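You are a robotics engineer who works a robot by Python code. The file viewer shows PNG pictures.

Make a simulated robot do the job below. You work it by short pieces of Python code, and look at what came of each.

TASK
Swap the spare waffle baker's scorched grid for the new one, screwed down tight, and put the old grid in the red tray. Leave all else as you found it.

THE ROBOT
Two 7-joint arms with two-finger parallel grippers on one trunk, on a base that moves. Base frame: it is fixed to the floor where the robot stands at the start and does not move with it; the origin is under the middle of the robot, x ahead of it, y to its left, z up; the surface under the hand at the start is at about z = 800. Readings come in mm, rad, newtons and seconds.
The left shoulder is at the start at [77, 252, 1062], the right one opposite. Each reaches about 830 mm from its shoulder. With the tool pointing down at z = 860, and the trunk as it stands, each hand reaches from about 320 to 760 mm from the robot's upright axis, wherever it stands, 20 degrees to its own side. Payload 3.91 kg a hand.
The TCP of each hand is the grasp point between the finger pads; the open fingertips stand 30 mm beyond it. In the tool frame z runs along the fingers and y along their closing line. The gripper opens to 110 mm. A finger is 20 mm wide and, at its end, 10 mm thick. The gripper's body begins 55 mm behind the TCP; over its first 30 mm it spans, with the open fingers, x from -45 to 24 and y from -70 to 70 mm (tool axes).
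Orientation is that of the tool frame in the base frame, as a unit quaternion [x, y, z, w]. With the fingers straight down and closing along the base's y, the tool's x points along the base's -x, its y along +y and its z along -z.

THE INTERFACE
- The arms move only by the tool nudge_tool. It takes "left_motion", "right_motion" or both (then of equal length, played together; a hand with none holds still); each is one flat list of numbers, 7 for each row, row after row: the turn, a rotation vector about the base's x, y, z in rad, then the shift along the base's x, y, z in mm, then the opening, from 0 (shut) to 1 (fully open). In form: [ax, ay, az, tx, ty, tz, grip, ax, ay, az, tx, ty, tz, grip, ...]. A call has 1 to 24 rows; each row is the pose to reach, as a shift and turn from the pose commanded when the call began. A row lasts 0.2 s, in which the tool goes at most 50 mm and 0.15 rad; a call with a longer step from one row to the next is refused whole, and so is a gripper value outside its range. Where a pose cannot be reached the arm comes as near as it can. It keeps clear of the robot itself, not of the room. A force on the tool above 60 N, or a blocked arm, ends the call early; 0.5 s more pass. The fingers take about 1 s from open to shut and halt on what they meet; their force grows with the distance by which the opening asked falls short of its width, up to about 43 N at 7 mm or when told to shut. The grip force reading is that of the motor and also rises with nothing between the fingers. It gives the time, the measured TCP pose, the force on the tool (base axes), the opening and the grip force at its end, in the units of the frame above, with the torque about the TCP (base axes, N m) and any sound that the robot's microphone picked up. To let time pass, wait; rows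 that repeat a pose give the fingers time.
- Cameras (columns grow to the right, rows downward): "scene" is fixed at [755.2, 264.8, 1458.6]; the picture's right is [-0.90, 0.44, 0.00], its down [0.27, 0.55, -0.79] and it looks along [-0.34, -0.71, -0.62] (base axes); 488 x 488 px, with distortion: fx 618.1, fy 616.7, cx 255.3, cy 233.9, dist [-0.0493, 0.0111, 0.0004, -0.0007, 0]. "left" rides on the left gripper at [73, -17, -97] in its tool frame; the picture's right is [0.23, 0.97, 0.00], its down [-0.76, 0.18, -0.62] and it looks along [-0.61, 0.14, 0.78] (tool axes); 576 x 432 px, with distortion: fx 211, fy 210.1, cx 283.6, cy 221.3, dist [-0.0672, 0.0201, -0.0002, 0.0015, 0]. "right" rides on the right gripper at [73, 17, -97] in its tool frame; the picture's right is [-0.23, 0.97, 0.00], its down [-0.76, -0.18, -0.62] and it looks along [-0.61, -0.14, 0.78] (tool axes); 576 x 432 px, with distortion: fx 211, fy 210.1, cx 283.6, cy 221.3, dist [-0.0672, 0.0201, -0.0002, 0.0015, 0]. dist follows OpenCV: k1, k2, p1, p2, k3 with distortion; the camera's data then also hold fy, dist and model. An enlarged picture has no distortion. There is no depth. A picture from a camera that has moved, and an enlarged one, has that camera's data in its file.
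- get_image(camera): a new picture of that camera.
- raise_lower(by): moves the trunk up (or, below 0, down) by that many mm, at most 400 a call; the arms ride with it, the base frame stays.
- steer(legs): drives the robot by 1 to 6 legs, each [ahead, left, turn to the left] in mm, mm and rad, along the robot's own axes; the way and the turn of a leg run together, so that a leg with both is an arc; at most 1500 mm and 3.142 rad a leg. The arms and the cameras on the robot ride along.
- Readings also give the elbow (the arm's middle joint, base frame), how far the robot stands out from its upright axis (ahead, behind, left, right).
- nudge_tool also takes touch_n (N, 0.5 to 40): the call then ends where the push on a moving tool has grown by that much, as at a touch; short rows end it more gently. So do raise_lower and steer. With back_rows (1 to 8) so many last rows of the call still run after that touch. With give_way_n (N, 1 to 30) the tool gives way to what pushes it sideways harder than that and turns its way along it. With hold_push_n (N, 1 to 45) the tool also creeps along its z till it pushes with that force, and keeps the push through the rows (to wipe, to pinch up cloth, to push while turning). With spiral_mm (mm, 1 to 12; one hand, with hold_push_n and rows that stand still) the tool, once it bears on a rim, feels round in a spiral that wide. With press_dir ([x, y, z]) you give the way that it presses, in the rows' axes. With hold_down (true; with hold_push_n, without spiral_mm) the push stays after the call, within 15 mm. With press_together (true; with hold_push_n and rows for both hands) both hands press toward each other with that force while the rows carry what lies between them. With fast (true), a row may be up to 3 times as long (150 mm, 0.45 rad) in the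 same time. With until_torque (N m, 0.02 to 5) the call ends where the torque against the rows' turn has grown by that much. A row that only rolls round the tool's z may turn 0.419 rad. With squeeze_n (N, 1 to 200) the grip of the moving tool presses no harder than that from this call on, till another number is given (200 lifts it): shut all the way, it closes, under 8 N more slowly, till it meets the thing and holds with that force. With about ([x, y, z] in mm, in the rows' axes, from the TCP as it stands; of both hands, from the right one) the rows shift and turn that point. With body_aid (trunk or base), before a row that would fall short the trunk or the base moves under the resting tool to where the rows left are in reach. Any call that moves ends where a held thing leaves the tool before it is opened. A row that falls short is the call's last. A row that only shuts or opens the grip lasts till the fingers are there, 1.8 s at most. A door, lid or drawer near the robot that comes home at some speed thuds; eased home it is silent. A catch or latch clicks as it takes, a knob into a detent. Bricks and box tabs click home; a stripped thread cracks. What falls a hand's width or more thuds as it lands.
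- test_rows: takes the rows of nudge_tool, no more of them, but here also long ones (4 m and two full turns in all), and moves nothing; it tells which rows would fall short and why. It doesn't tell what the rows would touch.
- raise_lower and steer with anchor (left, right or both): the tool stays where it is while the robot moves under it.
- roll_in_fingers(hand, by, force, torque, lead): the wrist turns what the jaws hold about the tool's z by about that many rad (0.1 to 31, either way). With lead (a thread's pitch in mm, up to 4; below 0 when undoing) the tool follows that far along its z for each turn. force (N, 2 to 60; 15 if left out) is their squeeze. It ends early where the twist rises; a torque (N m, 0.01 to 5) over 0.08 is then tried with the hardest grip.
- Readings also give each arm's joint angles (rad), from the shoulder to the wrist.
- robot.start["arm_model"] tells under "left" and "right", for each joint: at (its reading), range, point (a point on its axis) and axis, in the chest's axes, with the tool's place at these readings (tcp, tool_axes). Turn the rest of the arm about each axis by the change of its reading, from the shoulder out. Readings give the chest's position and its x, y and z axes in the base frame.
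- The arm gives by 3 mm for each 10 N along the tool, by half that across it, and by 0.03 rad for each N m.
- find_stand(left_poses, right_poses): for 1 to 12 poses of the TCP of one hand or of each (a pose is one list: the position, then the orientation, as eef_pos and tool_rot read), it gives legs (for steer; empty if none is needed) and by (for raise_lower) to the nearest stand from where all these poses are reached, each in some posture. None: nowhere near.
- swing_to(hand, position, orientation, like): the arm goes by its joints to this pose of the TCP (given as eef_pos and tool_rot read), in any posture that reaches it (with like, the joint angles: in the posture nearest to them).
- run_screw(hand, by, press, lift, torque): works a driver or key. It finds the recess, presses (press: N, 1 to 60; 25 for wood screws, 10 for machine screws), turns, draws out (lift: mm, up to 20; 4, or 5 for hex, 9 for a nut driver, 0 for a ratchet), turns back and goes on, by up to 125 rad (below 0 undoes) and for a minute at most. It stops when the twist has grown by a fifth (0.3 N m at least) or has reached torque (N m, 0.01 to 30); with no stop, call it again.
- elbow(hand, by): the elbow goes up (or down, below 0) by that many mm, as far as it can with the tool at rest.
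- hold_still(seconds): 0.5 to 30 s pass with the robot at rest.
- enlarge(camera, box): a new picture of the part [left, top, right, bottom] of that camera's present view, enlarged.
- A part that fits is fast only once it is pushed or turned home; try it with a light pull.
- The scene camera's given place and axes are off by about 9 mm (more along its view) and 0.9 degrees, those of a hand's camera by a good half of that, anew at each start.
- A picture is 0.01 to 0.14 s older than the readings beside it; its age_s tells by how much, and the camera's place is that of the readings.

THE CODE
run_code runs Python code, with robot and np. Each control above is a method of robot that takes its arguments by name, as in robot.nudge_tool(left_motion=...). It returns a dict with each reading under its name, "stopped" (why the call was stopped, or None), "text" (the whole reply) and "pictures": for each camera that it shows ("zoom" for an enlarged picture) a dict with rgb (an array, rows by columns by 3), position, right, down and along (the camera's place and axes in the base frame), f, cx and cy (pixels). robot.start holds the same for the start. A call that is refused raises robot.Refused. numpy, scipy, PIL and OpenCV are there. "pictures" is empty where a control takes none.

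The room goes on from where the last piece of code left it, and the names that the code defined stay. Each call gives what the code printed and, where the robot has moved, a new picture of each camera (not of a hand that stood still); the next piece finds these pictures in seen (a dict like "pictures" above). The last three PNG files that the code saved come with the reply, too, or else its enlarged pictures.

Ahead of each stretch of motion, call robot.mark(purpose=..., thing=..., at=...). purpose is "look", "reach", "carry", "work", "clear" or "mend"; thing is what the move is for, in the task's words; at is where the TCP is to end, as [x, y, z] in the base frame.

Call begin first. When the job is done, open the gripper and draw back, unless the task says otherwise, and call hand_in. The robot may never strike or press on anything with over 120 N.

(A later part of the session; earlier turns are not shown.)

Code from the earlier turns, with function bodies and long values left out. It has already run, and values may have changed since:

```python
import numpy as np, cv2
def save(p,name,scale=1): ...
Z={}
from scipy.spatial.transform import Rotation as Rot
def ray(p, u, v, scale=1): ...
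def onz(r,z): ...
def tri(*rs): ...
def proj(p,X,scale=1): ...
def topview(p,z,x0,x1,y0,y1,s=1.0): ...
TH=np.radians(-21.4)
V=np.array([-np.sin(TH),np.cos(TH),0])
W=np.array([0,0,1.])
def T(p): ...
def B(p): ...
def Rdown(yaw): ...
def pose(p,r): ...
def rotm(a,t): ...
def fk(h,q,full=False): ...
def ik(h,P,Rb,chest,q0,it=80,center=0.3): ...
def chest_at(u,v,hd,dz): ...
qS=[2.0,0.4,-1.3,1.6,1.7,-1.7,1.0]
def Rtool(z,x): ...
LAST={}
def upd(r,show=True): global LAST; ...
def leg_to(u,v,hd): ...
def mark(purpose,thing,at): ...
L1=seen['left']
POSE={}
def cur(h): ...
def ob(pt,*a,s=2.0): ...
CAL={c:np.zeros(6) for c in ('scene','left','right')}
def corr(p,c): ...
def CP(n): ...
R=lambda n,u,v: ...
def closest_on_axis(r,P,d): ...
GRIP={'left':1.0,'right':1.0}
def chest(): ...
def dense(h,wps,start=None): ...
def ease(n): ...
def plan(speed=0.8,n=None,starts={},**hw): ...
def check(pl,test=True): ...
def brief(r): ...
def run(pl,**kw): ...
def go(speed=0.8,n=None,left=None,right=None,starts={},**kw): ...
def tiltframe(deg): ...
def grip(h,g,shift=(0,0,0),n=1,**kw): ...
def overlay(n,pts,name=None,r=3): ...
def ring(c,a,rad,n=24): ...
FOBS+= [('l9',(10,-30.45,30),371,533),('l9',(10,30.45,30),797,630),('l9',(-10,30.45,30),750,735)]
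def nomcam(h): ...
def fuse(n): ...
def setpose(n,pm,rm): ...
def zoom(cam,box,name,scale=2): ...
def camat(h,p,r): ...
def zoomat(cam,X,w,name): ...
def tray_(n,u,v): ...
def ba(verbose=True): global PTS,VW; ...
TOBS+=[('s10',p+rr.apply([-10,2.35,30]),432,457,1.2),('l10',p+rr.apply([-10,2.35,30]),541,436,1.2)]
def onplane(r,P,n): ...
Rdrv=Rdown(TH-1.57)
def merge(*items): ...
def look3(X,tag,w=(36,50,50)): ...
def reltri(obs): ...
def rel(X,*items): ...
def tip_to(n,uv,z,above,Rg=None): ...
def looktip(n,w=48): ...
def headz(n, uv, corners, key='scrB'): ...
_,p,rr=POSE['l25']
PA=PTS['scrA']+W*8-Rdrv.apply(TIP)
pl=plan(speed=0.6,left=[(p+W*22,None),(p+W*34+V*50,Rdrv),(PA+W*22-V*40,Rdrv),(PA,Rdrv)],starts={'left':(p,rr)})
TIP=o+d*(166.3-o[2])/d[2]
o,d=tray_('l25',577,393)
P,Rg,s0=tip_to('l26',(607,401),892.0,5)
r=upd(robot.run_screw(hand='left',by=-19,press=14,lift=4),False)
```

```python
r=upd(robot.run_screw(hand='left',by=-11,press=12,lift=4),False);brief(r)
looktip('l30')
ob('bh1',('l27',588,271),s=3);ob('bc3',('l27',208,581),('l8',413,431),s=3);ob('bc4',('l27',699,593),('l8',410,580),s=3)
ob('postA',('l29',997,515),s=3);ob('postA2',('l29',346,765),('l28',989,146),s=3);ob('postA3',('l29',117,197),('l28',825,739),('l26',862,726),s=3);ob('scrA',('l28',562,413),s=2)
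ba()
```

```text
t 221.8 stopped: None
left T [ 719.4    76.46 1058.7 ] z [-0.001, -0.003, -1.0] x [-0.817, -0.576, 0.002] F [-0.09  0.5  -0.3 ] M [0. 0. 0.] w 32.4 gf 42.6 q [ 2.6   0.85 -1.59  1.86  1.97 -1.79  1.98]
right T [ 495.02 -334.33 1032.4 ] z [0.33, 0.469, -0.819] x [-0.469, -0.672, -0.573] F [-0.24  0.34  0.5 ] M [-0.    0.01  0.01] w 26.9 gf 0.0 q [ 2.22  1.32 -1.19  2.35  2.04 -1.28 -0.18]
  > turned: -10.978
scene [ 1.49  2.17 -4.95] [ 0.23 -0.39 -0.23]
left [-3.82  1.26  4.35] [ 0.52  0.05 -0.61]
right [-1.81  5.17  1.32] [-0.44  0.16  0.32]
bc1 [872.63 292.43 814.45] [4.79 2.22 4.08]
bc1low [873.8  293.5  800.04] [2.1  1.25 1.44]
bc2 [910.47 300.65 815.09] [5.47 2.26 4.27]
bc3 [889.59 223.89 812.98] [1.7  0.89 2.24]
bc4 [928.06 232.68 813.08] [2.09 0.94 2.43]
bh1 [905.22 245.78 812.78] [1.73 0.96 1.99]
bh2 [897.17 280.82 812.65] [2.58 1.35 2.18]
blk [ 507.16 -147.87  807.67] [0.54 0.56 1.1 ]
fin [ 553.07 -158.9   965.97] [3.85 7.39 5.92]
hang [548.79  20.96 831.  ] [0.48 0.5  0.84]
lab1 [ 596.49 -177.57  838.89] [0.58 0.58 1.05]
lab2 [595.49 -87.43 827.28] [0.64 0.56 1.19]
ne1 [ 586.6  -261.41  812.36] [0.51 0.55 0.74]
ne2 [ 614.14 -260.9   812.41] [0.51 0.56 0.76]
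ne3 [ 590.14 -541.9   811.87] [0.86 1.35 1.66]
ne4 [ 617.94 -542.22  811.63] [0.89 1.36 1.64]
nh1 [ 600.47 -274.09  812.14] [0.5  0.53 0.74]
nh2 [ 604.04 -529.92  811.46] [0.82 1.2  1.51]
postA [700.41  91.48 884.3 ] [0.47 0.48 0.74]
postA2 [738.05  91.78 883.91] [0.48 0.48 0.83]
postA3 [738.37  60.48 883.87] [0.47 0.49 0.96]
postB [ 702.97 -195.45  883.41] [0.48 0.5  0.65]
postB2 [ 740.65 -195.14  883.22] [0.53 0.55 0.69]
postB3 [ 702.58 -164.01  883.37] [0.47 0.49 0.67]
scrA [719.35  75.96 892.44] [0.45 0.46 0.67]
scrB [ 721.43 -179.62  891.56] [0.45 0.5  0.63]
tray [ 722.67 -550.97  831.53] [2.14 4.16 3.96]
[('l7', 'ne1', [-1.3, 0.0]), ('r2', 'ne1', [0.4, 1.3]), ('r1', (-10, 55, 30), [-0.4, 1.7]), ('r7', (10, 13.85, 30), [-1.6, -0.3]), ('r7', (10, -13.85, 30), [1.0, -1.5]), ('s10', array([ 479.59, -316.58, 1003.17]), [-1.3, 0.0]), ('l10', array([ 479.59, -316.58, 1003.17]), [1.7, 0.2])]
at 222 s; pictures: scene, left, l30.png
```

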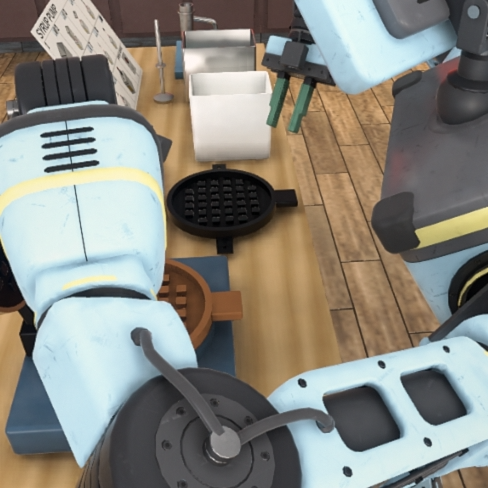

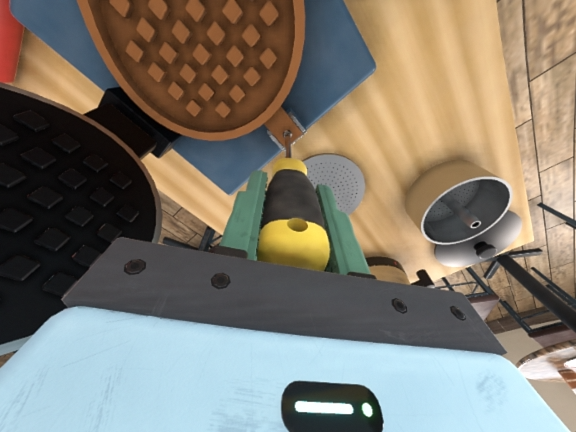

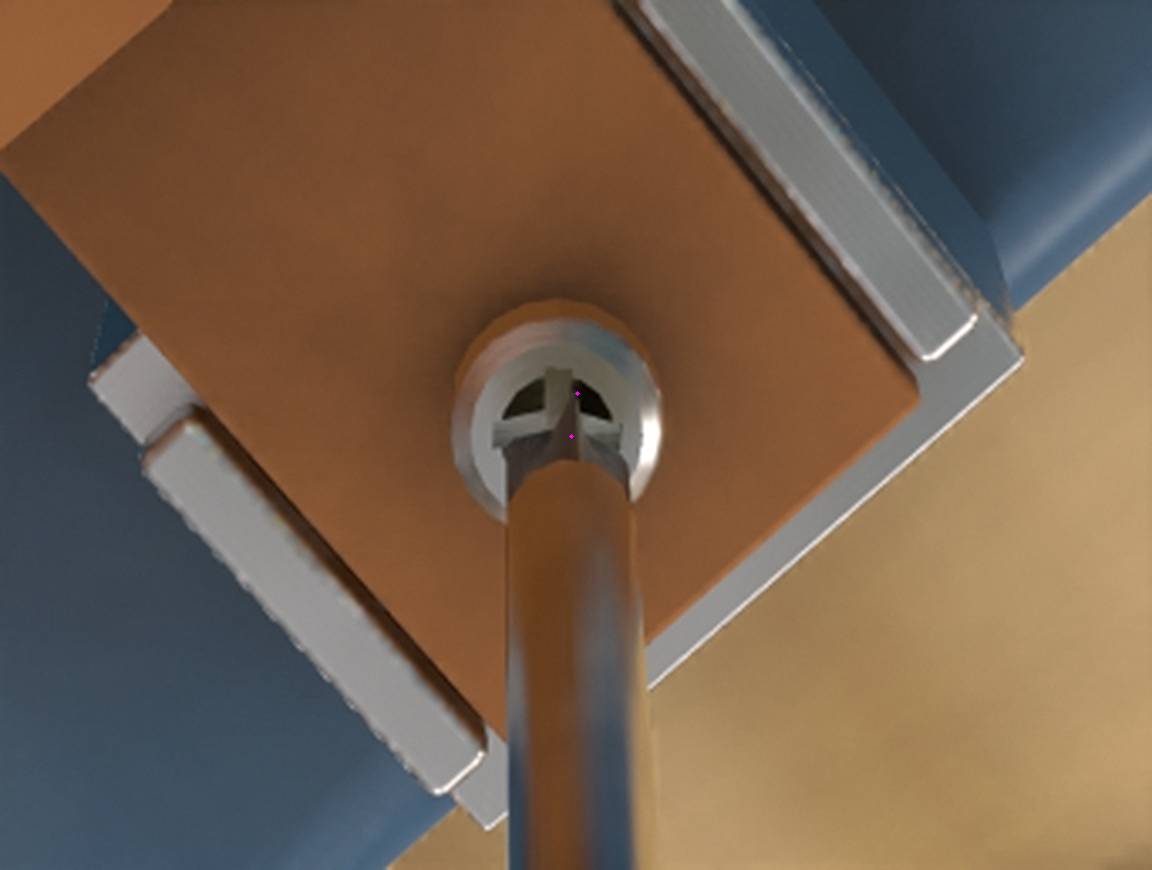

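```python
Lw=dict(seen['left'])
c=corr(Lw,CAL['left'])
print('urn',[T(onz(ray(c,*uv),800)) for uv in [(385,258),(408,275)]],'basket',T(onz(ray(c,440,165),800)),'urn lid',T(onz(ray(c,484,248),830)))
c1=corr(L1,CAL['left']);print('urn',[T(onz(ray(c1,*uv),800)) for uv in [(509,235),(540,200),(570,189)]])
# lid outline from two views
cr=corr(Z['r3'],CAL['right'])
keys3=[('scrA',[719,76,935],TH+1.57),('scrB',[721,-180,935],TH+1.57),('bh1',[905,246,850],TH+1.0),('bh2',[897,281,850],TH+1.0),('old',[610,-52,912],TH),('oldup',[610,-52,960],TH),('tray',[755,-392,840],TH),('new',[492,-403,835],TH),('newup',[500,-403,950],TH)]
res=[]
seeds=[qS,[1.4,1.7,-1.0,2.0,1.5,-1.4,0.5],[0.6,2.0,-0.3,2.0,1.7,-1.3,0.3]]
def best(h,p,r,ch):
    b=None
    for s in seeds:
        q,e,m,el=ik(h,p,r,ch,s,it=30);sc=min(m,q[1]+0.17,q[3]-0.3)-e/100
        if b is None or sc>b[0]: b=(sc,q,el)
        if sc>0.3:break
    return b
for hd in (0.0,0.15,0.3):
  for u in (220,245,270):
    for v in (160,200,240,280):
        ch=chest_at(u,v,TH+hd,0);ms=[best('right',B(p),Rdown(y),ch)[0] for n,p,y in keys3]
        res.append((min(ms),hd,u,v,ms))
res.sort(reverse=True)
for x in res[:10]:print(x[1:4],np.array(x[4]))
x=res[0];ch=chest_at(x[2],x[3],TH+x[1],0)
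for n,p,y in keys3:
    b=best('right',B(p),Rdown(y),ch);print(n,b[1],T(b[2]))
```

```text
urn [array([741.91, 481.11, 800.  ]), array([722.97, 588.54, 800.  ])] basket [559.35 314.79 800.  ] urn lid [550.79 561.8  830.  ]
urn [array([861.55, 459.59, 800.  ]), array([762.5 , 456.22, 800.  ]), array([735.97, 493.6 , 800.  ])]
(0.15, 220, 280) [0.33 0.6  0.4  0.32 0.13 0.17 0.47 0.41 0.37]
(0.15, 220, 240) [0.36 0.63 0.27 0.17 0.1  0.13 0.49 0.36 0.32]
(0.0, 270, 280) [0.37 0.58 0.26 0.17 0.07 0.11 0.46 0.49 0.45]
(0.0, 245, 280) [0.38 0.54 0.16 0.07 0.16 0.19 0.46 0.56 0.43]
(0.15, 245, 280) [0.33 0.61 0.46 0.4  0.05 0.09 0.5  0.34 0.31]
(0.3, 220, 280) [0.36 0.35 0.46 0.46 0.05 0.09 0.55 0.23 0.18]
(0.0, 270, 240) [0.4  0.54 0.13 0.03 0.04 0.08 0.47 0.45 0.41]
(0.15, 245, 240) [0.36 0.57 0.36 0.27 0.01 0.05 0.51 0.29 0.26]
(0.3, 220, 240) [0.31 0.33 0.46 0.46 0.   0.04 0.58 0.18 0.12]
(0.15, 245, 200) [ 0.38  0.5   0.23  0.12 -0.05  0.03  0.52  0.26  0.22]
scrA [ 2.27  1.03 -1.54  2.03  1.7  -1.67 -0.41] [ 569.13 -191.37 1089.68]
scrB [ 0.44  1.91  0.03  1.77  1.88 -1.4  -1.22] [ 425.52 -258.13 1167.43]
bh1 [ 2.09  0.23 -1.55  0.88  1.53 -1.55 -0.2 ] [ 669.09   47.28 1047.1 ]
bh2 [ 2.09  0.15 -1.55  0.83  1.53 -1.55 -0.17] [ 667.83   74.54 1047.05]
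old [ 0.68  1.97 -0.16  2.38  1.83 -1.26  0.86] [ 396.45 -256.91 1189.42]
oldup [ 0.76  2.02 -0.1   2.34  1.97 -1.35  0.81] [ 381.93 -252.49 1204.95]
tray [ 1.86  1.36 -1.3   0.86  1.53 -1.53 -0.36] [ 478.47 -255.73 1042.6 ]
new [ 1.78  2.16 -1.58  1.66  1.75 -1.25 -0.38] [ 230.93 -266.9  1117.3 ]
newup [ 1.72  2.2  -1.24  1.62  1.81 -1.55 -0.39] [ 226.31 -260.56 1139.24]
at 222 s; pictures: none, as the robot has not moved
```

```python
X,e=tri(ray(c,475,224),R('r8',741,629));print('stem top',T(X),e)
_,p,rr=POSE['l30']
Rpark=Rot.from_rotvec(B([-0.18,-0.12,0]))*rr
Ppark=B([628,200,1125]);print('tip',T(Ppark+Rpark.apply(TIP)))
pl=plan(speed=0.6,left=[(p+W*28,None),(Ppark,Rpark)],starts={'left':(p,rr)});check(pl)
ch=chest_at(220,285,TH+0.12,0)
for n,pp,y in keys3:
    b=best('right',B(pp),Rdown(y),ch);print(n,round(b[0],2),b[1],T(b[2]))
```

```text
stem top [577.64 377.42 896.09] [1.22, 1.22]
tip [648.04 170.58 962.55]
left 12 rows; margin 0.04 err 0.0 [ 2.58  1.29 -1.14  2.16  2.15 -1.96  1.99] [ 546.91  472.85 1123.2 ]
every row is in reach
scrA 0.34 [ 2.28  0.99 -1.55  2.    1.7  -1.67 -0.43] [ 563.25 -188.26 1091.79]
scrB 0.61 [ 0.3   1.93  0.15  1.74  1.89 -1.39 -1.23] [ 424.72 -253.75 1169.66]
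bh1 0.35 [ 2.09  0.18 -1.54  0.82  1.53 -1.55 -0.24] [ 661.88   56.16 1046.76]
bh2 0.27 [ 2.09  0.1  -1.54  0.77  1.52 -1.55 -0.21] [ 660.01   83.55 1046.72]
old 0.16 [ 0.57  1.97 -0.06  2.36  1.83 -1.26  0.85] [ 393.96 -254.91 1187.94]
oldup 0.19 [ 0.66  2.01 -0.    2.32  1.97 -1.35  0.8 ] [ 379.76 -249.93 1205.14]
tray 0.46 [ 1.89  1.29 -1.31  0.8   1.51 -1.54 -0.39] [ 481.97 -248.68 1040.45]
new 0.45 [ 1.76  2.11 -1.55  1.64  1.75 -1.26 -0.38] [ 229.72 -267.58 1114.83]
newup 0.42 [ 1.7   2.15 -1.21  1.6   1.8  -1.56 -0.38] [ 225.81 -261.52 1137.84]
at 222 s; pictures: scene
```

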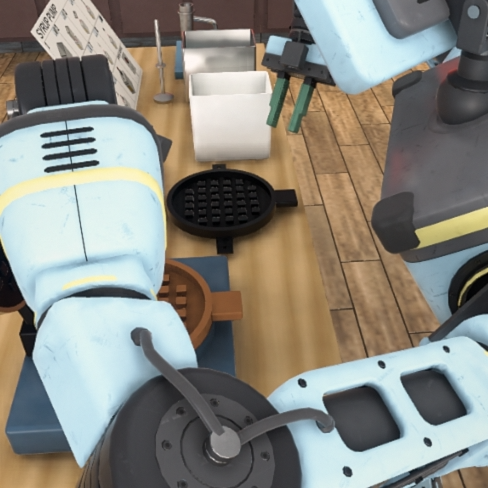

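```python
Ppark=B([630,195,1110])
mark('clear','screwdriver',Ppark)
r=go(speed=0.6,left=[(p+W*28,None),(Ppark,Rpark)],starts={'left':(p,rr)})
mark('reach','left-hand screw',PTS['scrA']+W*28)
r=upd(robot.steer(legs=[leg_to(220,285,TH+0.12)]),False);brief(r)
print(T(LAST['robot x, y, heading'][:2]+[0]),LAST['robot x, y, heading'][2]-TH,LAST['chest position'])
zoom('scene',[113,376,143,406],'s31');zoomat('scene',PTS['scrB'],30,'s32')
```

```text
t 224.7 stopped: None
left T [ 632.97  192.85 1109.  ] z [0.115, -0.175, -0.978] x [-0.815, -0.58, 0.008] F [ 0.3   0.33 -0.3 ] M [ 0.01 -0.02  0.02] w 32.4 gf 43.0 q [ 2.73  1.31 -1.37  2.19  2.13 -1.88  1.97]
right T [ 495.05 -334.42 1032.2 ] z [0.328, 0.47, -0.819] x [-0.468, -0.672, -0.574] F [-0.24  0.34  0.6 ] M [0.   0.   0.01] w 26.9 gf 0.0 q [ 2.22  1.32 -1.19  2.35  2.04 -1.28 -0.18]
  > left joints allow a turn about the tool's z of: [5.061, -1.047]
t 228.2 stopped: None
left T [ 529.98  651.6  1108.5 ] z [0.181, -0.113, -0.977] x [-0.516, -0.857, 0.003] F [-0.72 -0.07 -0.5 ] M [0.01 0.02 0.  ] w 32.4 gf 43.5 q [ 2.74  1.31 -1.37  2.2   2.13 -1.87  1.97]
right T [ 617.3   112.81 1031.1 ] z [0.116, 0.563, -0.819] x [-0.16, -0.803, -0.574] F [-0.7   0.15 -0.6 ] M [-0.03  0.02  0.02] w 26.9 gf 0.0 q [ 2.22  1.32 -1.19  2.35  2.04 -1.28 -0.18]
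[218.82 296.16   0.  ] 0.10050045992678647 [371.8, 176.4, 1071.0]
at 228 s; pictures: scene, right, left, s31.png, s32.png
```

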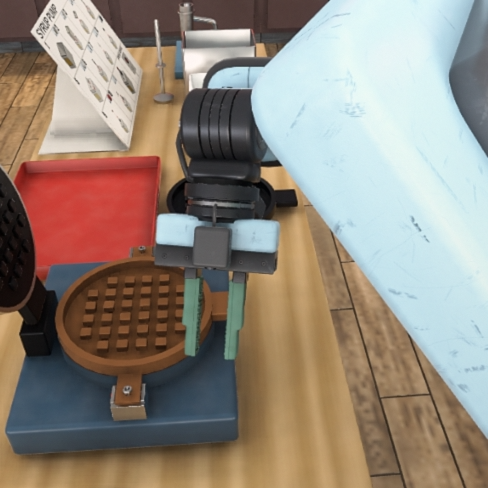

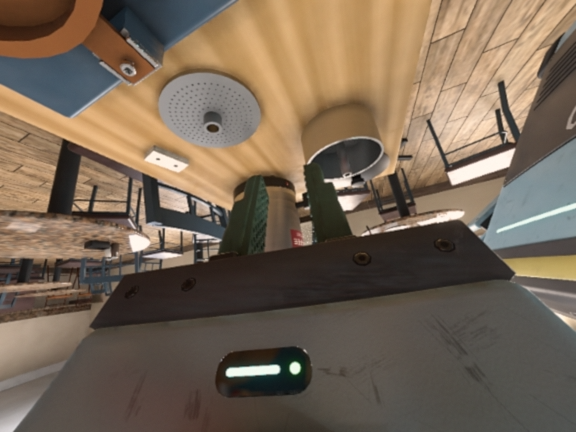

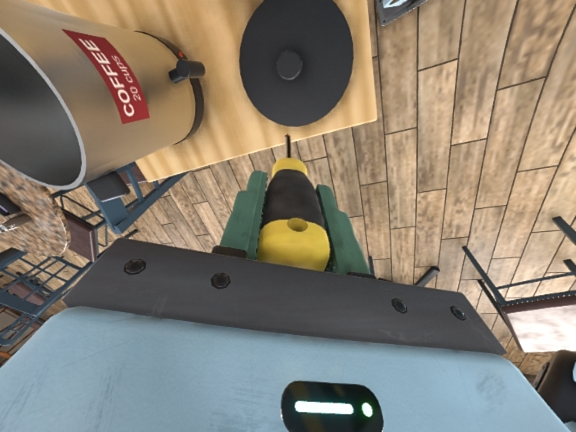

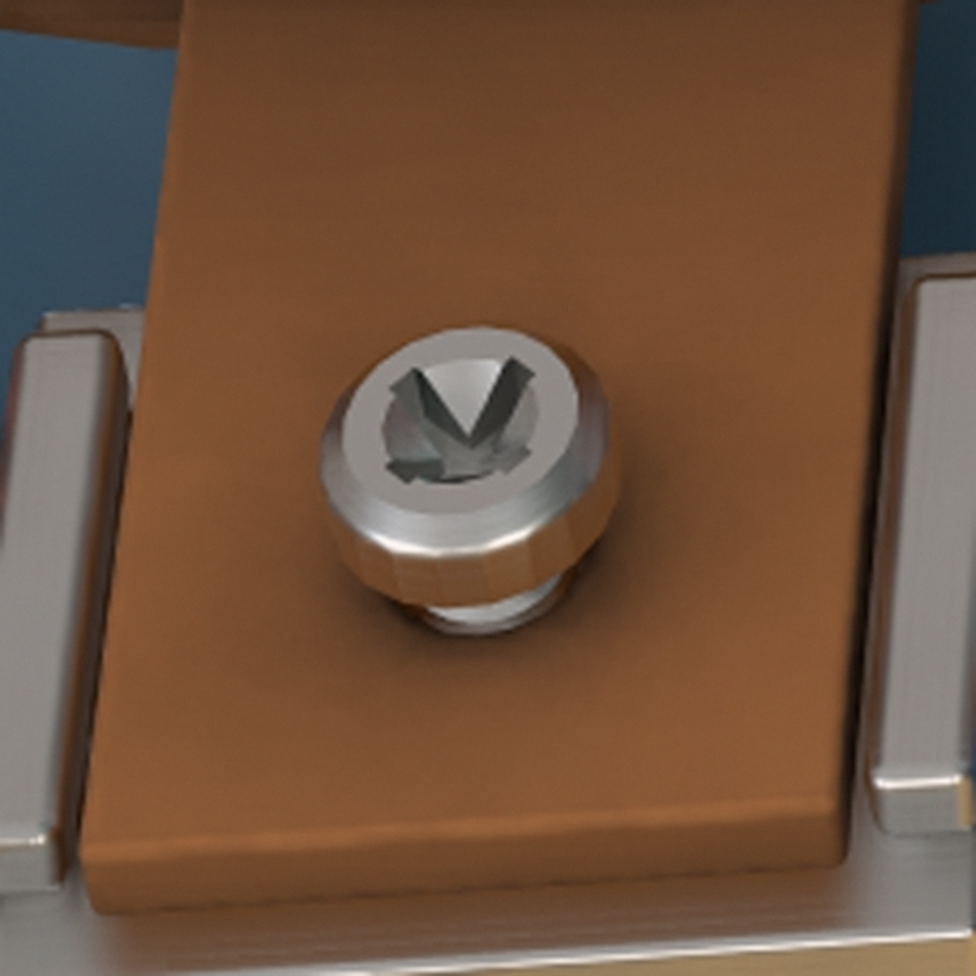

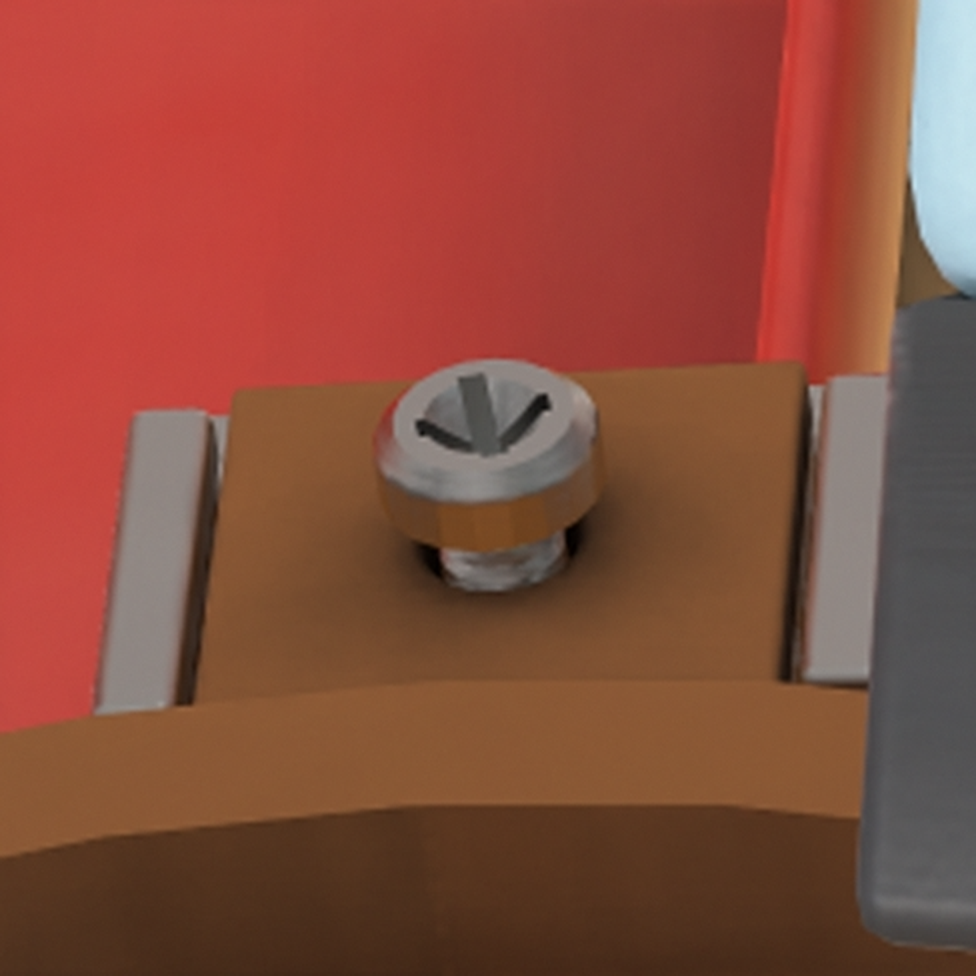

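```python
zoom('right',[80,30,208,190],'r33')
print(closest_on_axis(R('s31',460,419),onz(R('sA2',473,477),892.4),W))
Rscr=Rdown(TH+1.57)
_,p,rr=POSE['r33']
Ph=PTS['scrA']*[1,1,0]+W*(904+30)
pl=plan(speed=0.6,right=[(Ph+W*25,Rscr,0.2),(Ph,Rscr,0.2)],starts={'right':(p,rr)});check(pl)
mark('reach','left-hand screw',Ph-W*14)
r=run(pl)
def lookf(tag,wr=90,ws=56,dz=30):
    p,rr=cur('right');X=p+rr.apply([0,0,dz]);zoomat('right',X,wr,'r'+tag);zoomat('scene',X,ws,'s'+tag)
lookf('34',dz=35)
```

```text
(np.float64(3.4350533636474982), 0.045334611238602926)
right 10 rows; margin 0.19 err 0.0 [ 2.34  0.98 -1.63  1.98  1.72 -1.63 -0.46] [ 556.91 -185.4  1101.7 ]
every row is in reach
t 230.7 stopped: None
left T [ 530.08  651.64 1108.5 ] z [0.181, -0.113, -0.977] x [-0.516, -0.857, 0.003] F [-0.01  0.85 -0.3 ] M [-0.    0.01 -0.02] w 32.4 gf 42.6 q [ 2.73  1.32 -1.37  2.2   2.13 -1.87  1.97]
right T [719.36  74.09 934.5 ] z [-0.002, 0.004, -1.0] x [0.001, -1.0, -0.004] F [ 0.02 -0.32 -0.4 ] M [0.01 0.05 0.03] w 21.1 gf 0.0 q [ 2.17  0.98 -1.42  1.98  1.67 -1.73 -0.46]
  > right joints allow a turn about the tool's z of: [3.491, -2.443]
at 231 s; pictures: scene, right, r33.png, r34.png, s34.png
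```

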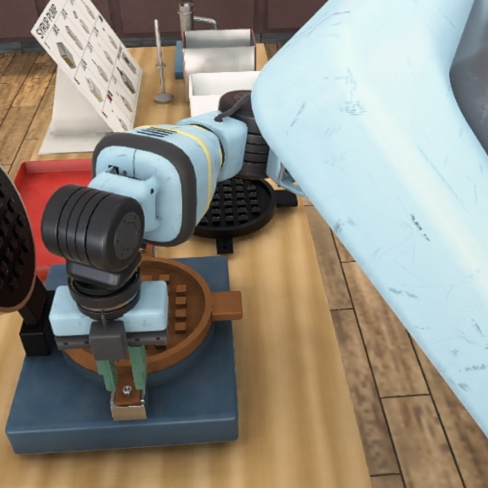

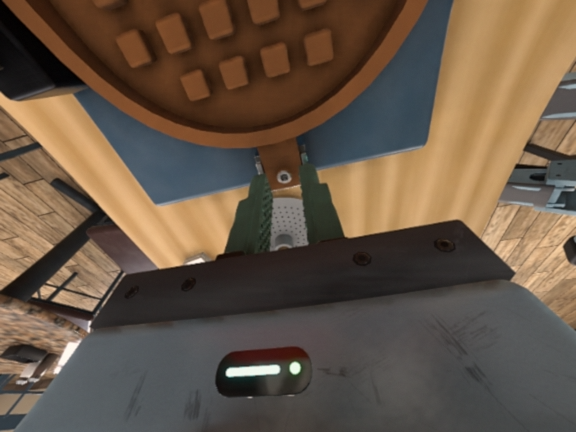

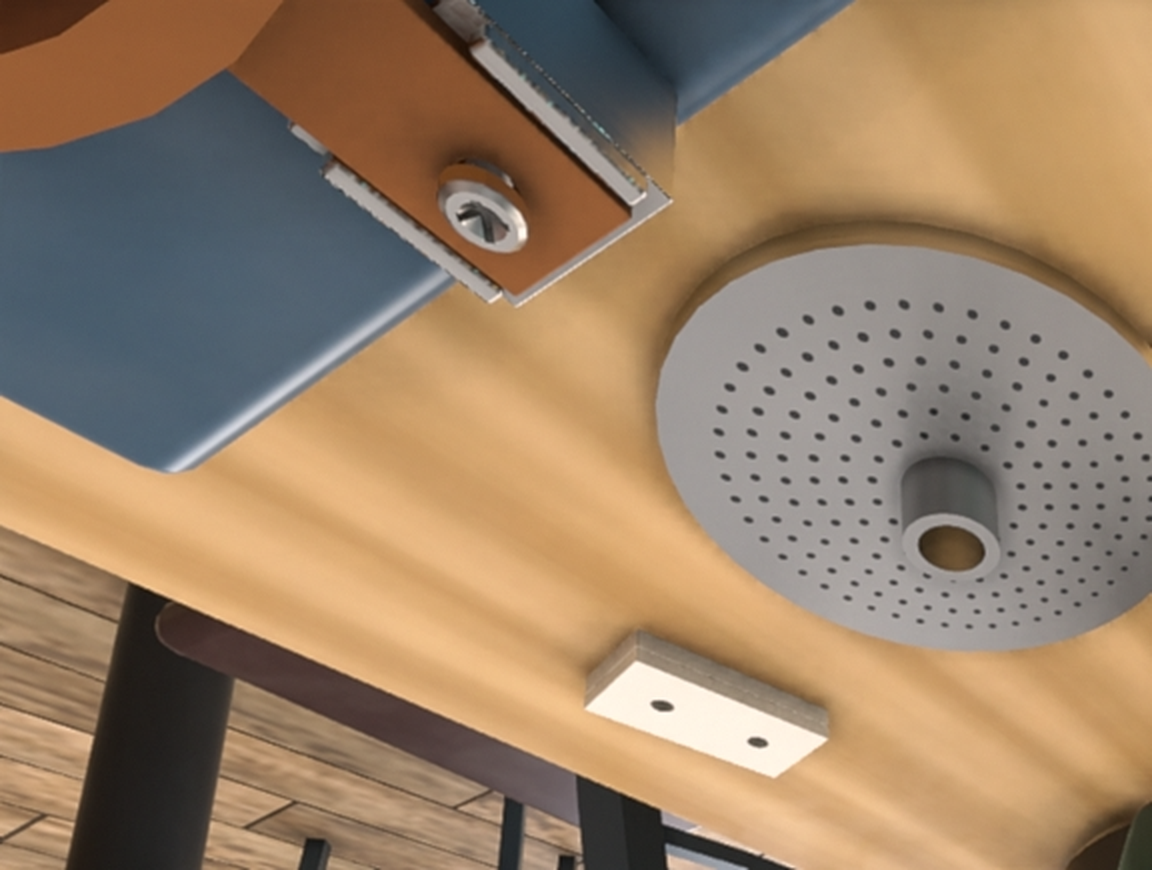

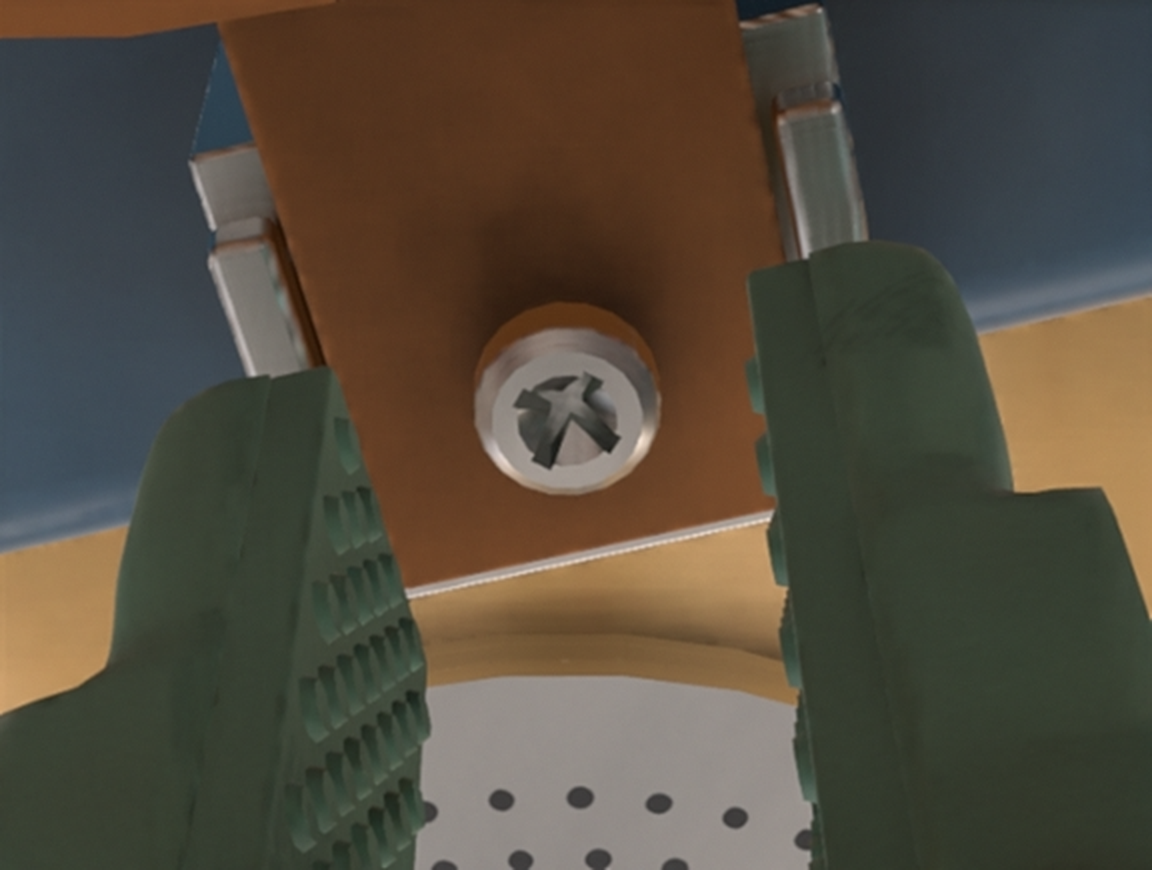

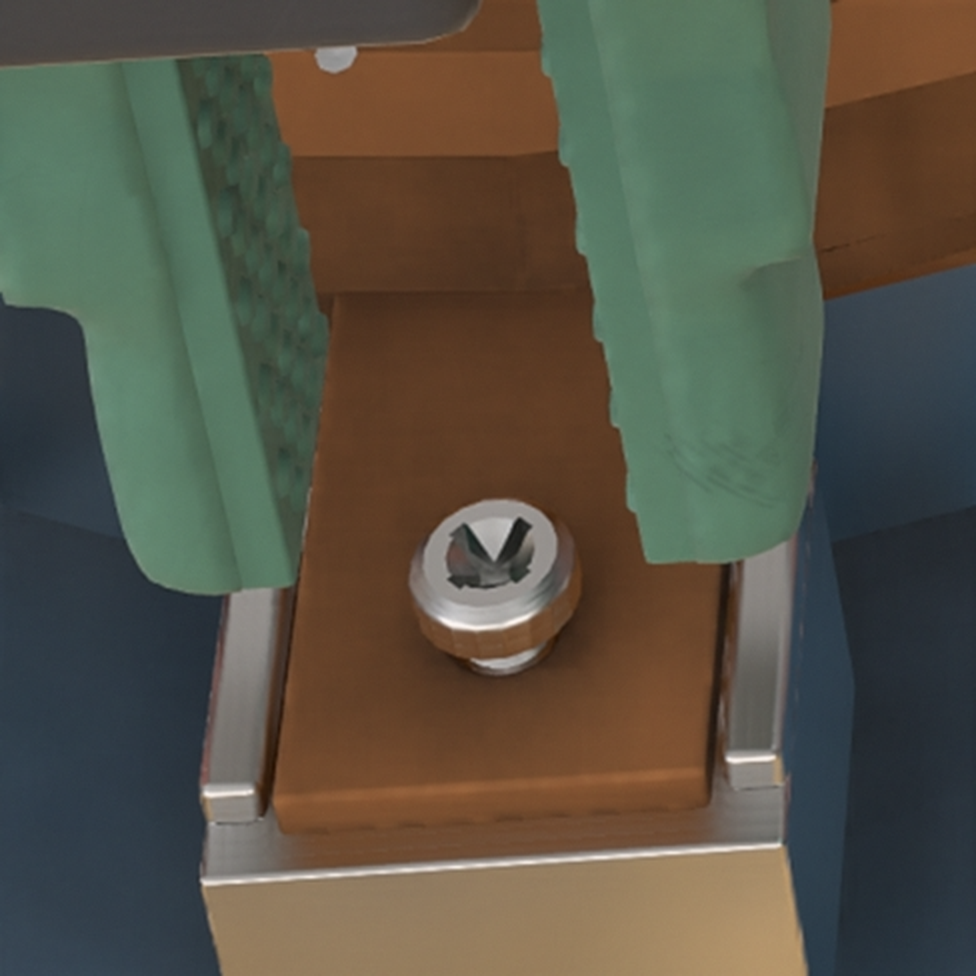

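```python
ob('bh1',('r33',662,706),s=2);ob('bh2',('r33',758,742),s=2);ob('bc1',('r33',829,737),s=2.5);ob('bc2',('r33',775,777),s=2.5);ob('bc3',('r33',636,659),s=2.5);ob('bc4',('r33',585,708),s=2.5)
ob('postA',('r33',673,201),s=3);ob('postA2',('r33',517,306),s=3);ob('postA3',('r34',190,160),s=3)
ob('hA',('r33',485,222),('r34',567,420),('s34',492,553),('s31',460,419),s=2)
FOBS[:]=[(n,(X[0],X[1]+np.sign(X[1])*0.6,X[2]),u,v) for n,X,u,v in FOBS]
FOBS+=[('r34',(10,-11.15,30),333,366),('r34',(10,11.15,30),749,272)]
_,p,rr=POSE['r34'];TOBS+=[('s34',p+rr.apply([-10,0,30]),469.5,574.5,1.0)]
ba()
def intool(n_r,*items):
    # items: (image, uv of thing, tool point of reference, uv of reference)
    _,p,rr=POSE[n_r];rs=[]
    for n,uv,Xt,ref in items:
        e=proj(CP(n),p+rr.apply(Xt),2)-np.array(ref);rs.append(R(n,*(np.array(uv)+e)))
    P,e=tri(*rs);return rr.inv().apply(P-p),e
print(intool('r34',('r34',(567,420),(10,0,30),(541,319)),('s34',(492,553),(-10,0,30),(469.5,574.5))))
print(rr.inv().apply(PTS['hA']-p))
for n,uv in (('r34',(333,366)),('r34',(749,272)),('r34',(408,600)),('s34',(294,586)),('s34',(645,563)),('s34',(328,335))): print(n,rr.inv().apply(onplane(R(n,*uv),p+rr.apply([0,0,30]),rr.apply([0,0,1]))-p))
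print('head dia',np.linalg.norm(onz(R('r34',474,410),894.3)-onz(R('r34',661,410),894.3)))
```

```text
scene [ 1.62  3.19 -6.15] [ 0.32 -0.39 -0.16]
left [-3.63  1.21  3.25] [ 0.42 -0.01 -0.6 ]
right [-1.73  5.18  0.07] [-0.52  0.14  0.31]
bc1 [874.52 293.93 813.13] [4.22 1.91 3.57]
bc1low [874.58 293.87 800.02] [1.99 1.11 1.44]
bc2 [912.05 301.71 814.37] [4.67 1.89 3.62]
bc3 [890.24 224.03 813.06] [1.48 0.75 1.82]
bc4 [928.58 232.74 813.43] [1.81 0.79 1.97]
bh1 [905.63 245.79 813.32] [1.57 0.81 1.73]
bh2 [897.53 280.77 813.21] [2.41 1.15 2.04]
blk [ 507.05 -148.04  807.79] [0.53 0.56 1.08]
fin [ 552.86 -159.42  966.  ] [3.8  7.3  5.83]
hA [719.66  76.01 895.94] [0.36 0.39 0.58]
hang [548.84  21.07 831.16] [0.44 0.47 0.79]
lab1 [ 596.44 -177.73  839.26] [0.57 0.58 1.04]
lab2 [595.45 -87.48 827.73] [0.63 0.54 1.17]
ne1 [ 586.52 -261.71  812.85] [0.5  0.54 0.71]
ne2 [ 614.09 -261.21  812.94] [0.5  0.55 0.73]
ne3 [ 589.86 -542.37  812.9 ] [0.83 1.32 1.63]
ne4 [ 617.68 -542.71  812.68] [0.86 1.33 1.6 ]
nh1 [ 600.39 -274.41  812.67] [0.49 0.52 0.71]
nh2 [ 603.78 -530.41  812.47] [0.79 1.17 1.47]
postA [700.63  91.63 884.49] [0.39 0.4  0.63]
postA2 [738.34  91.92 884.13] [0.4  0.4  0.68]
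postA3 [738.62  60.53 884.09] [0.39 0.4  0.77]
postB [ 703.   -195.7   883.93] [0.45 0.47 0.61]
postB2 [ 740.74 -195.4   883.77] [0.5  0.52 0.65]
postB3 [ 702.62 -164.19  883.9 ] [0.45 0.46 0.63]
scrA [719.59  76.09 892.64] [0.36 0.4  0.59]
scrB [ 721.5  -179.83  892.11] [0.42 0.47 0.59]
tray [ 722.48 -551.49  832.69] [2.13 4.14 3.93]
[('l7', 'scrB', [1.4, -0.9]), ('r3', 'scrB', [-0.1, 1.4]), ('l7', 'ne1', [-1.3, 0.1]), ('r1', (-10, np.float64(55.6), 30), [-0.2, 1.5]), ('s10', array([ 479.59, -316.58, 1003.17]), [-1.5, 0.2]), ('l10', array([ 479.59, -316.58, 1003.17]), [1.8, 0.0])]
(array([-0.73, -0.85, 39.45]), [0.19, 0.19])
[-0.8  -0.74 38.27]
r34 [  9.84 -11.33  30.  ]
r34 [ 9.92 11.22 30.  ]
r34 [ -4.99 -11.25  30.  ]
s34 [ -9.25 -11.41  30.  ]
s34 [-9.12 11.05 30.  ]
s34 [ 11.25 -11.38  30.  ]
head dia 10.848358801121044
at 231 s; pictures: none, as the robot has not moved
```

```python
def shift(h,d,n=3,**kw):
    rows=[]
    for t in ease(n): rows+=[0,0,0]+[float(x) for x in np.array(d)*t]+[float(GRIP[h])]
    r=upd(robot.nudge_tool(**{h+'_motion':rows},**kw),False);brief(r);return r
def brief(r,hs=None):
    print('t',r['t'],'stopped:',r['stopped'])
    for h in hs or SHOW:
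        p,rr=cur(h);print(h,'T',T(p),'z',T(rr.apply([0,0,1])).round(3).tolist(),'x',T(rr.apply([1,0,0])).round(3).tolist(),'F',T(LAST[h+'_force']),'M',T(LAST[h+'_ft_torque']),'w',LAST[h+'_grip_width'],'gf',LAST[h+'_grip_force'],'q',np.array(LAST[h+'_joint angles']))
    for l in r['text'].split('\n'):
        if not l.startswith(('left_','right_','t:','trunk','robot x','stands','chest')) and 'joints allow' not in l: print('  >',l)
SHOW=['right']
r=shift('right',rr.apply([-0.75,-0.8,14.4]),4,touch_n=4)
lookf('35')
if not r['stopped']:
    mark('work','left-hand screw of the scorched grid',cur('right')[0]+W*5)
    r=upd(robot.roll_in_fingers(hand='right',by=-31,force=15,lead=-1.0),False);brief(r)
    lookf('36')
```

```text
t 232.0 stopped: None
right T [720.86  75.75 920.2 ] z [-0.002, 0.004, -1.0] x [0.001, -1.0, -0.004] F [-0.79  0.66  1.4 ] M [-0.02  0.   -0.01] w 21.1 gf 0.0 q [ 2.14  0.98 -1.43  1.98  1.64 -1.7  -0.46]
t 258.1 stopped: it has come off its thread and is still held
right T [719.92  76.78 927.  ] z [-0.003, -0.004, -1.0] x [0.862, 0.507, -0.004] F [ 1.48 -1.03  0.2 ] M [ 0.02 -0.03  0.  ] w 9.9 gf 21.4 q [ 1.87  0.91 -1.07  1.98  1.54 -1.91 -2.55]
  > fingers rolled: -11.519
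  > strokes: 5
  > stopped: it has come off its thread and is still held
at 258 s; pictures: scene, right, s35.png, r36.png, s36.png
```

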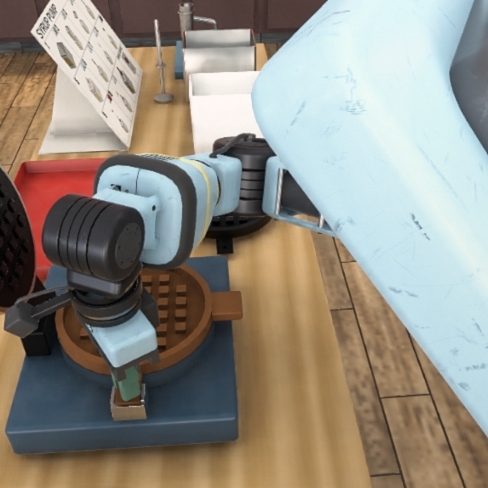

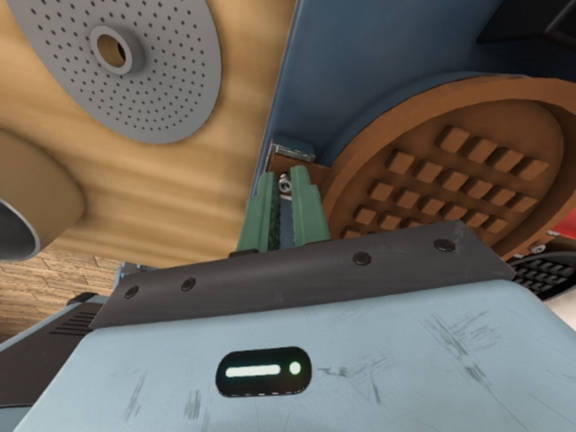

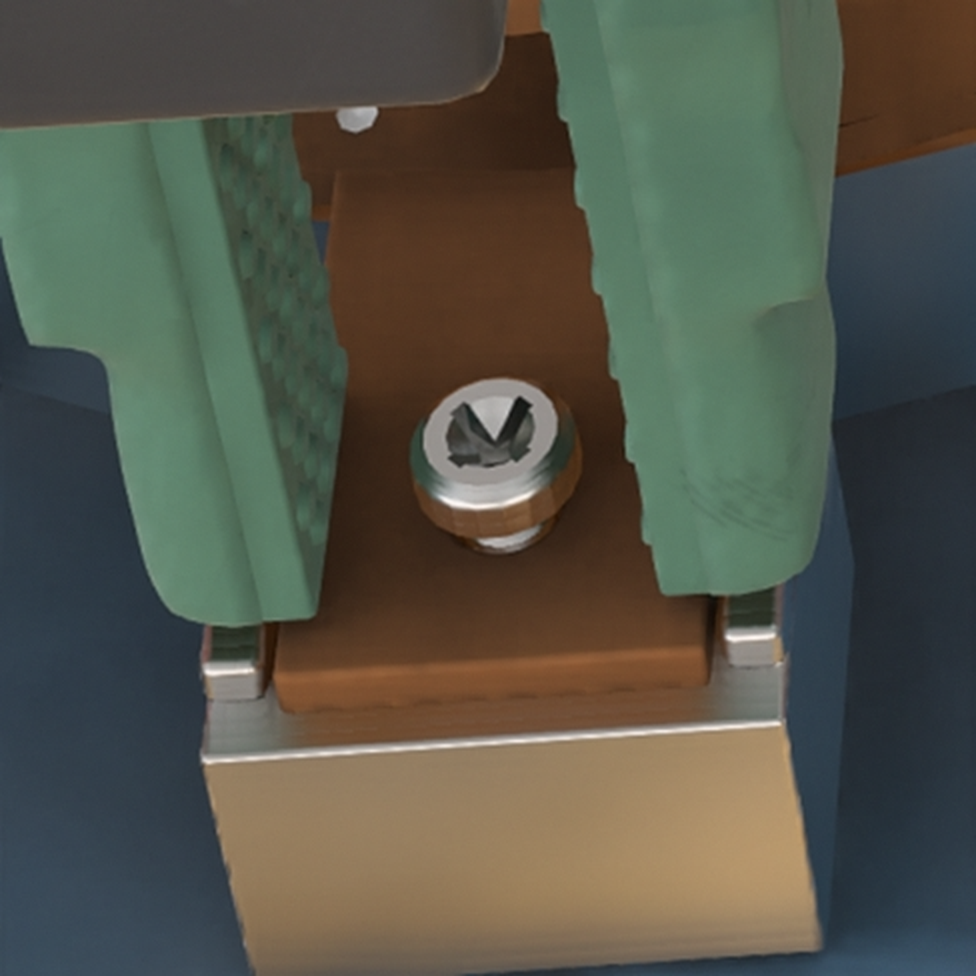

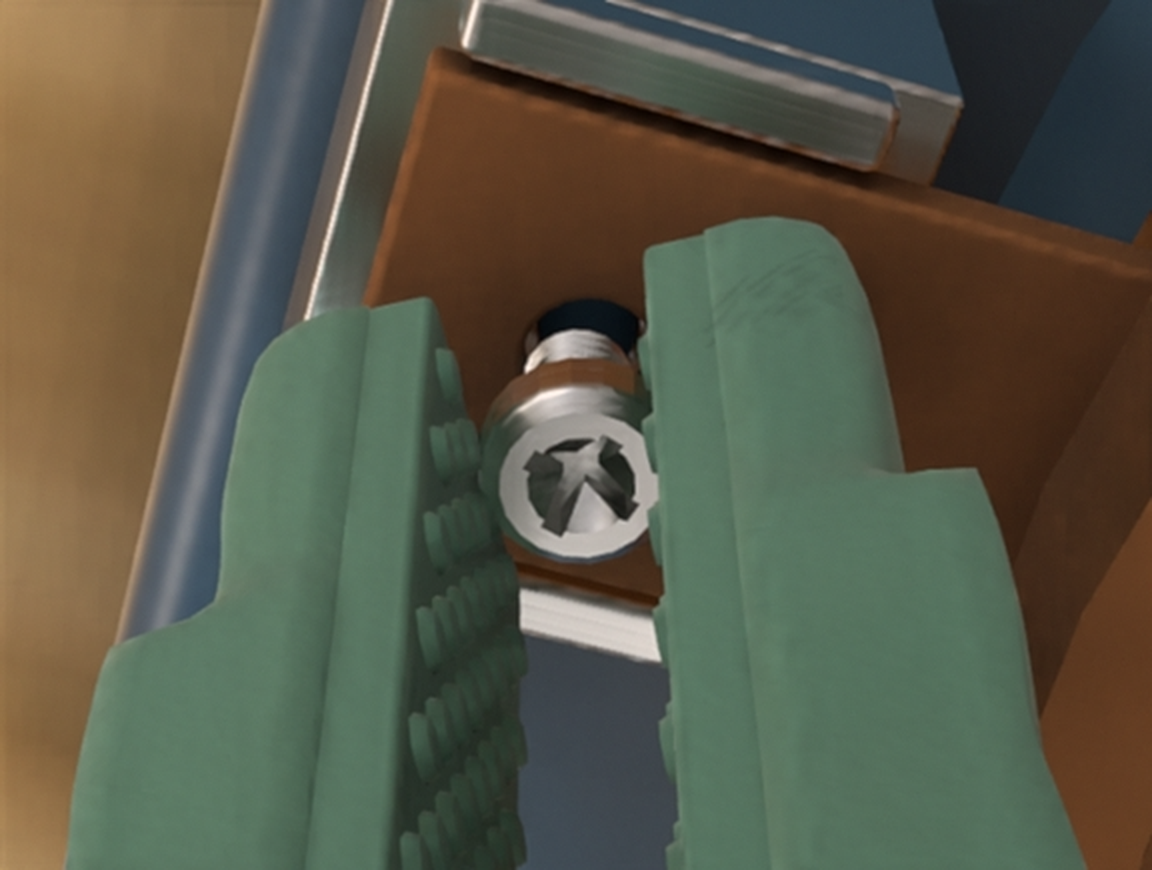

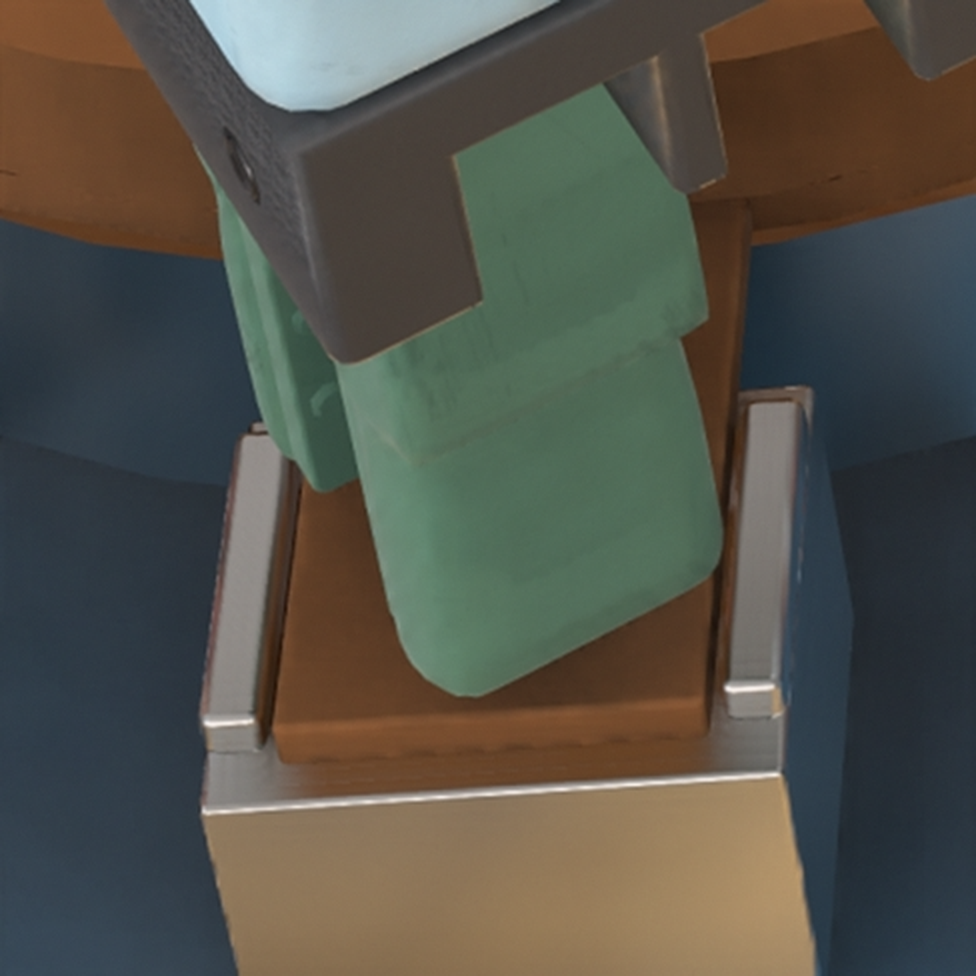

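```python
GRIP['right']=0.0
_,p,rr=POSE['r36']
Rblk=Rdown(TH+1.8)
Pm=B([765,130,950])
pl=plan(speed=0.8,right=[(p+W*14,None),(Pm,Rdown(TH+1.95))],starts={'right':(p,rr)});check(pl)
print([T(a).round().tolist() for a,b,g in pl[1]['right']][:5])
mark('carry','left-hand screw to the white block',PTS['bh2']+W*32)
r=run(pl,squeeze_n=21)
lookf('37')
```

```text
right 16 rows; margin 0.3 err 0.0 [ 2.37  0.76 -1.65  1.76  1.75 -1.62 -0.85] [ 599.43 -129.58 1119.76]
every row is in reach
[[721.0, 77.0, 940.0], [721.0, 77.0, 942.0], [721.0, 77.0, 943.0], [722.0, 78.0, 945.0], [723.0, 80.0, 946.0]]
t 261.6 stopped: None
right T [766.39 130.86 950.7 ] z [-0.003, -0.003, -1.0] x [0.37, -0.929, 0.001] F [-0.15 -0.17 -0.2 ] M [0.   0.02 0.03] w 9.9 gf 22.0 q [ 2.12  0.74 -1.33  1.75  1.61 -1.81 -0.84]
at 262 s; pictures: scene, right, r37.png, s37.png
```

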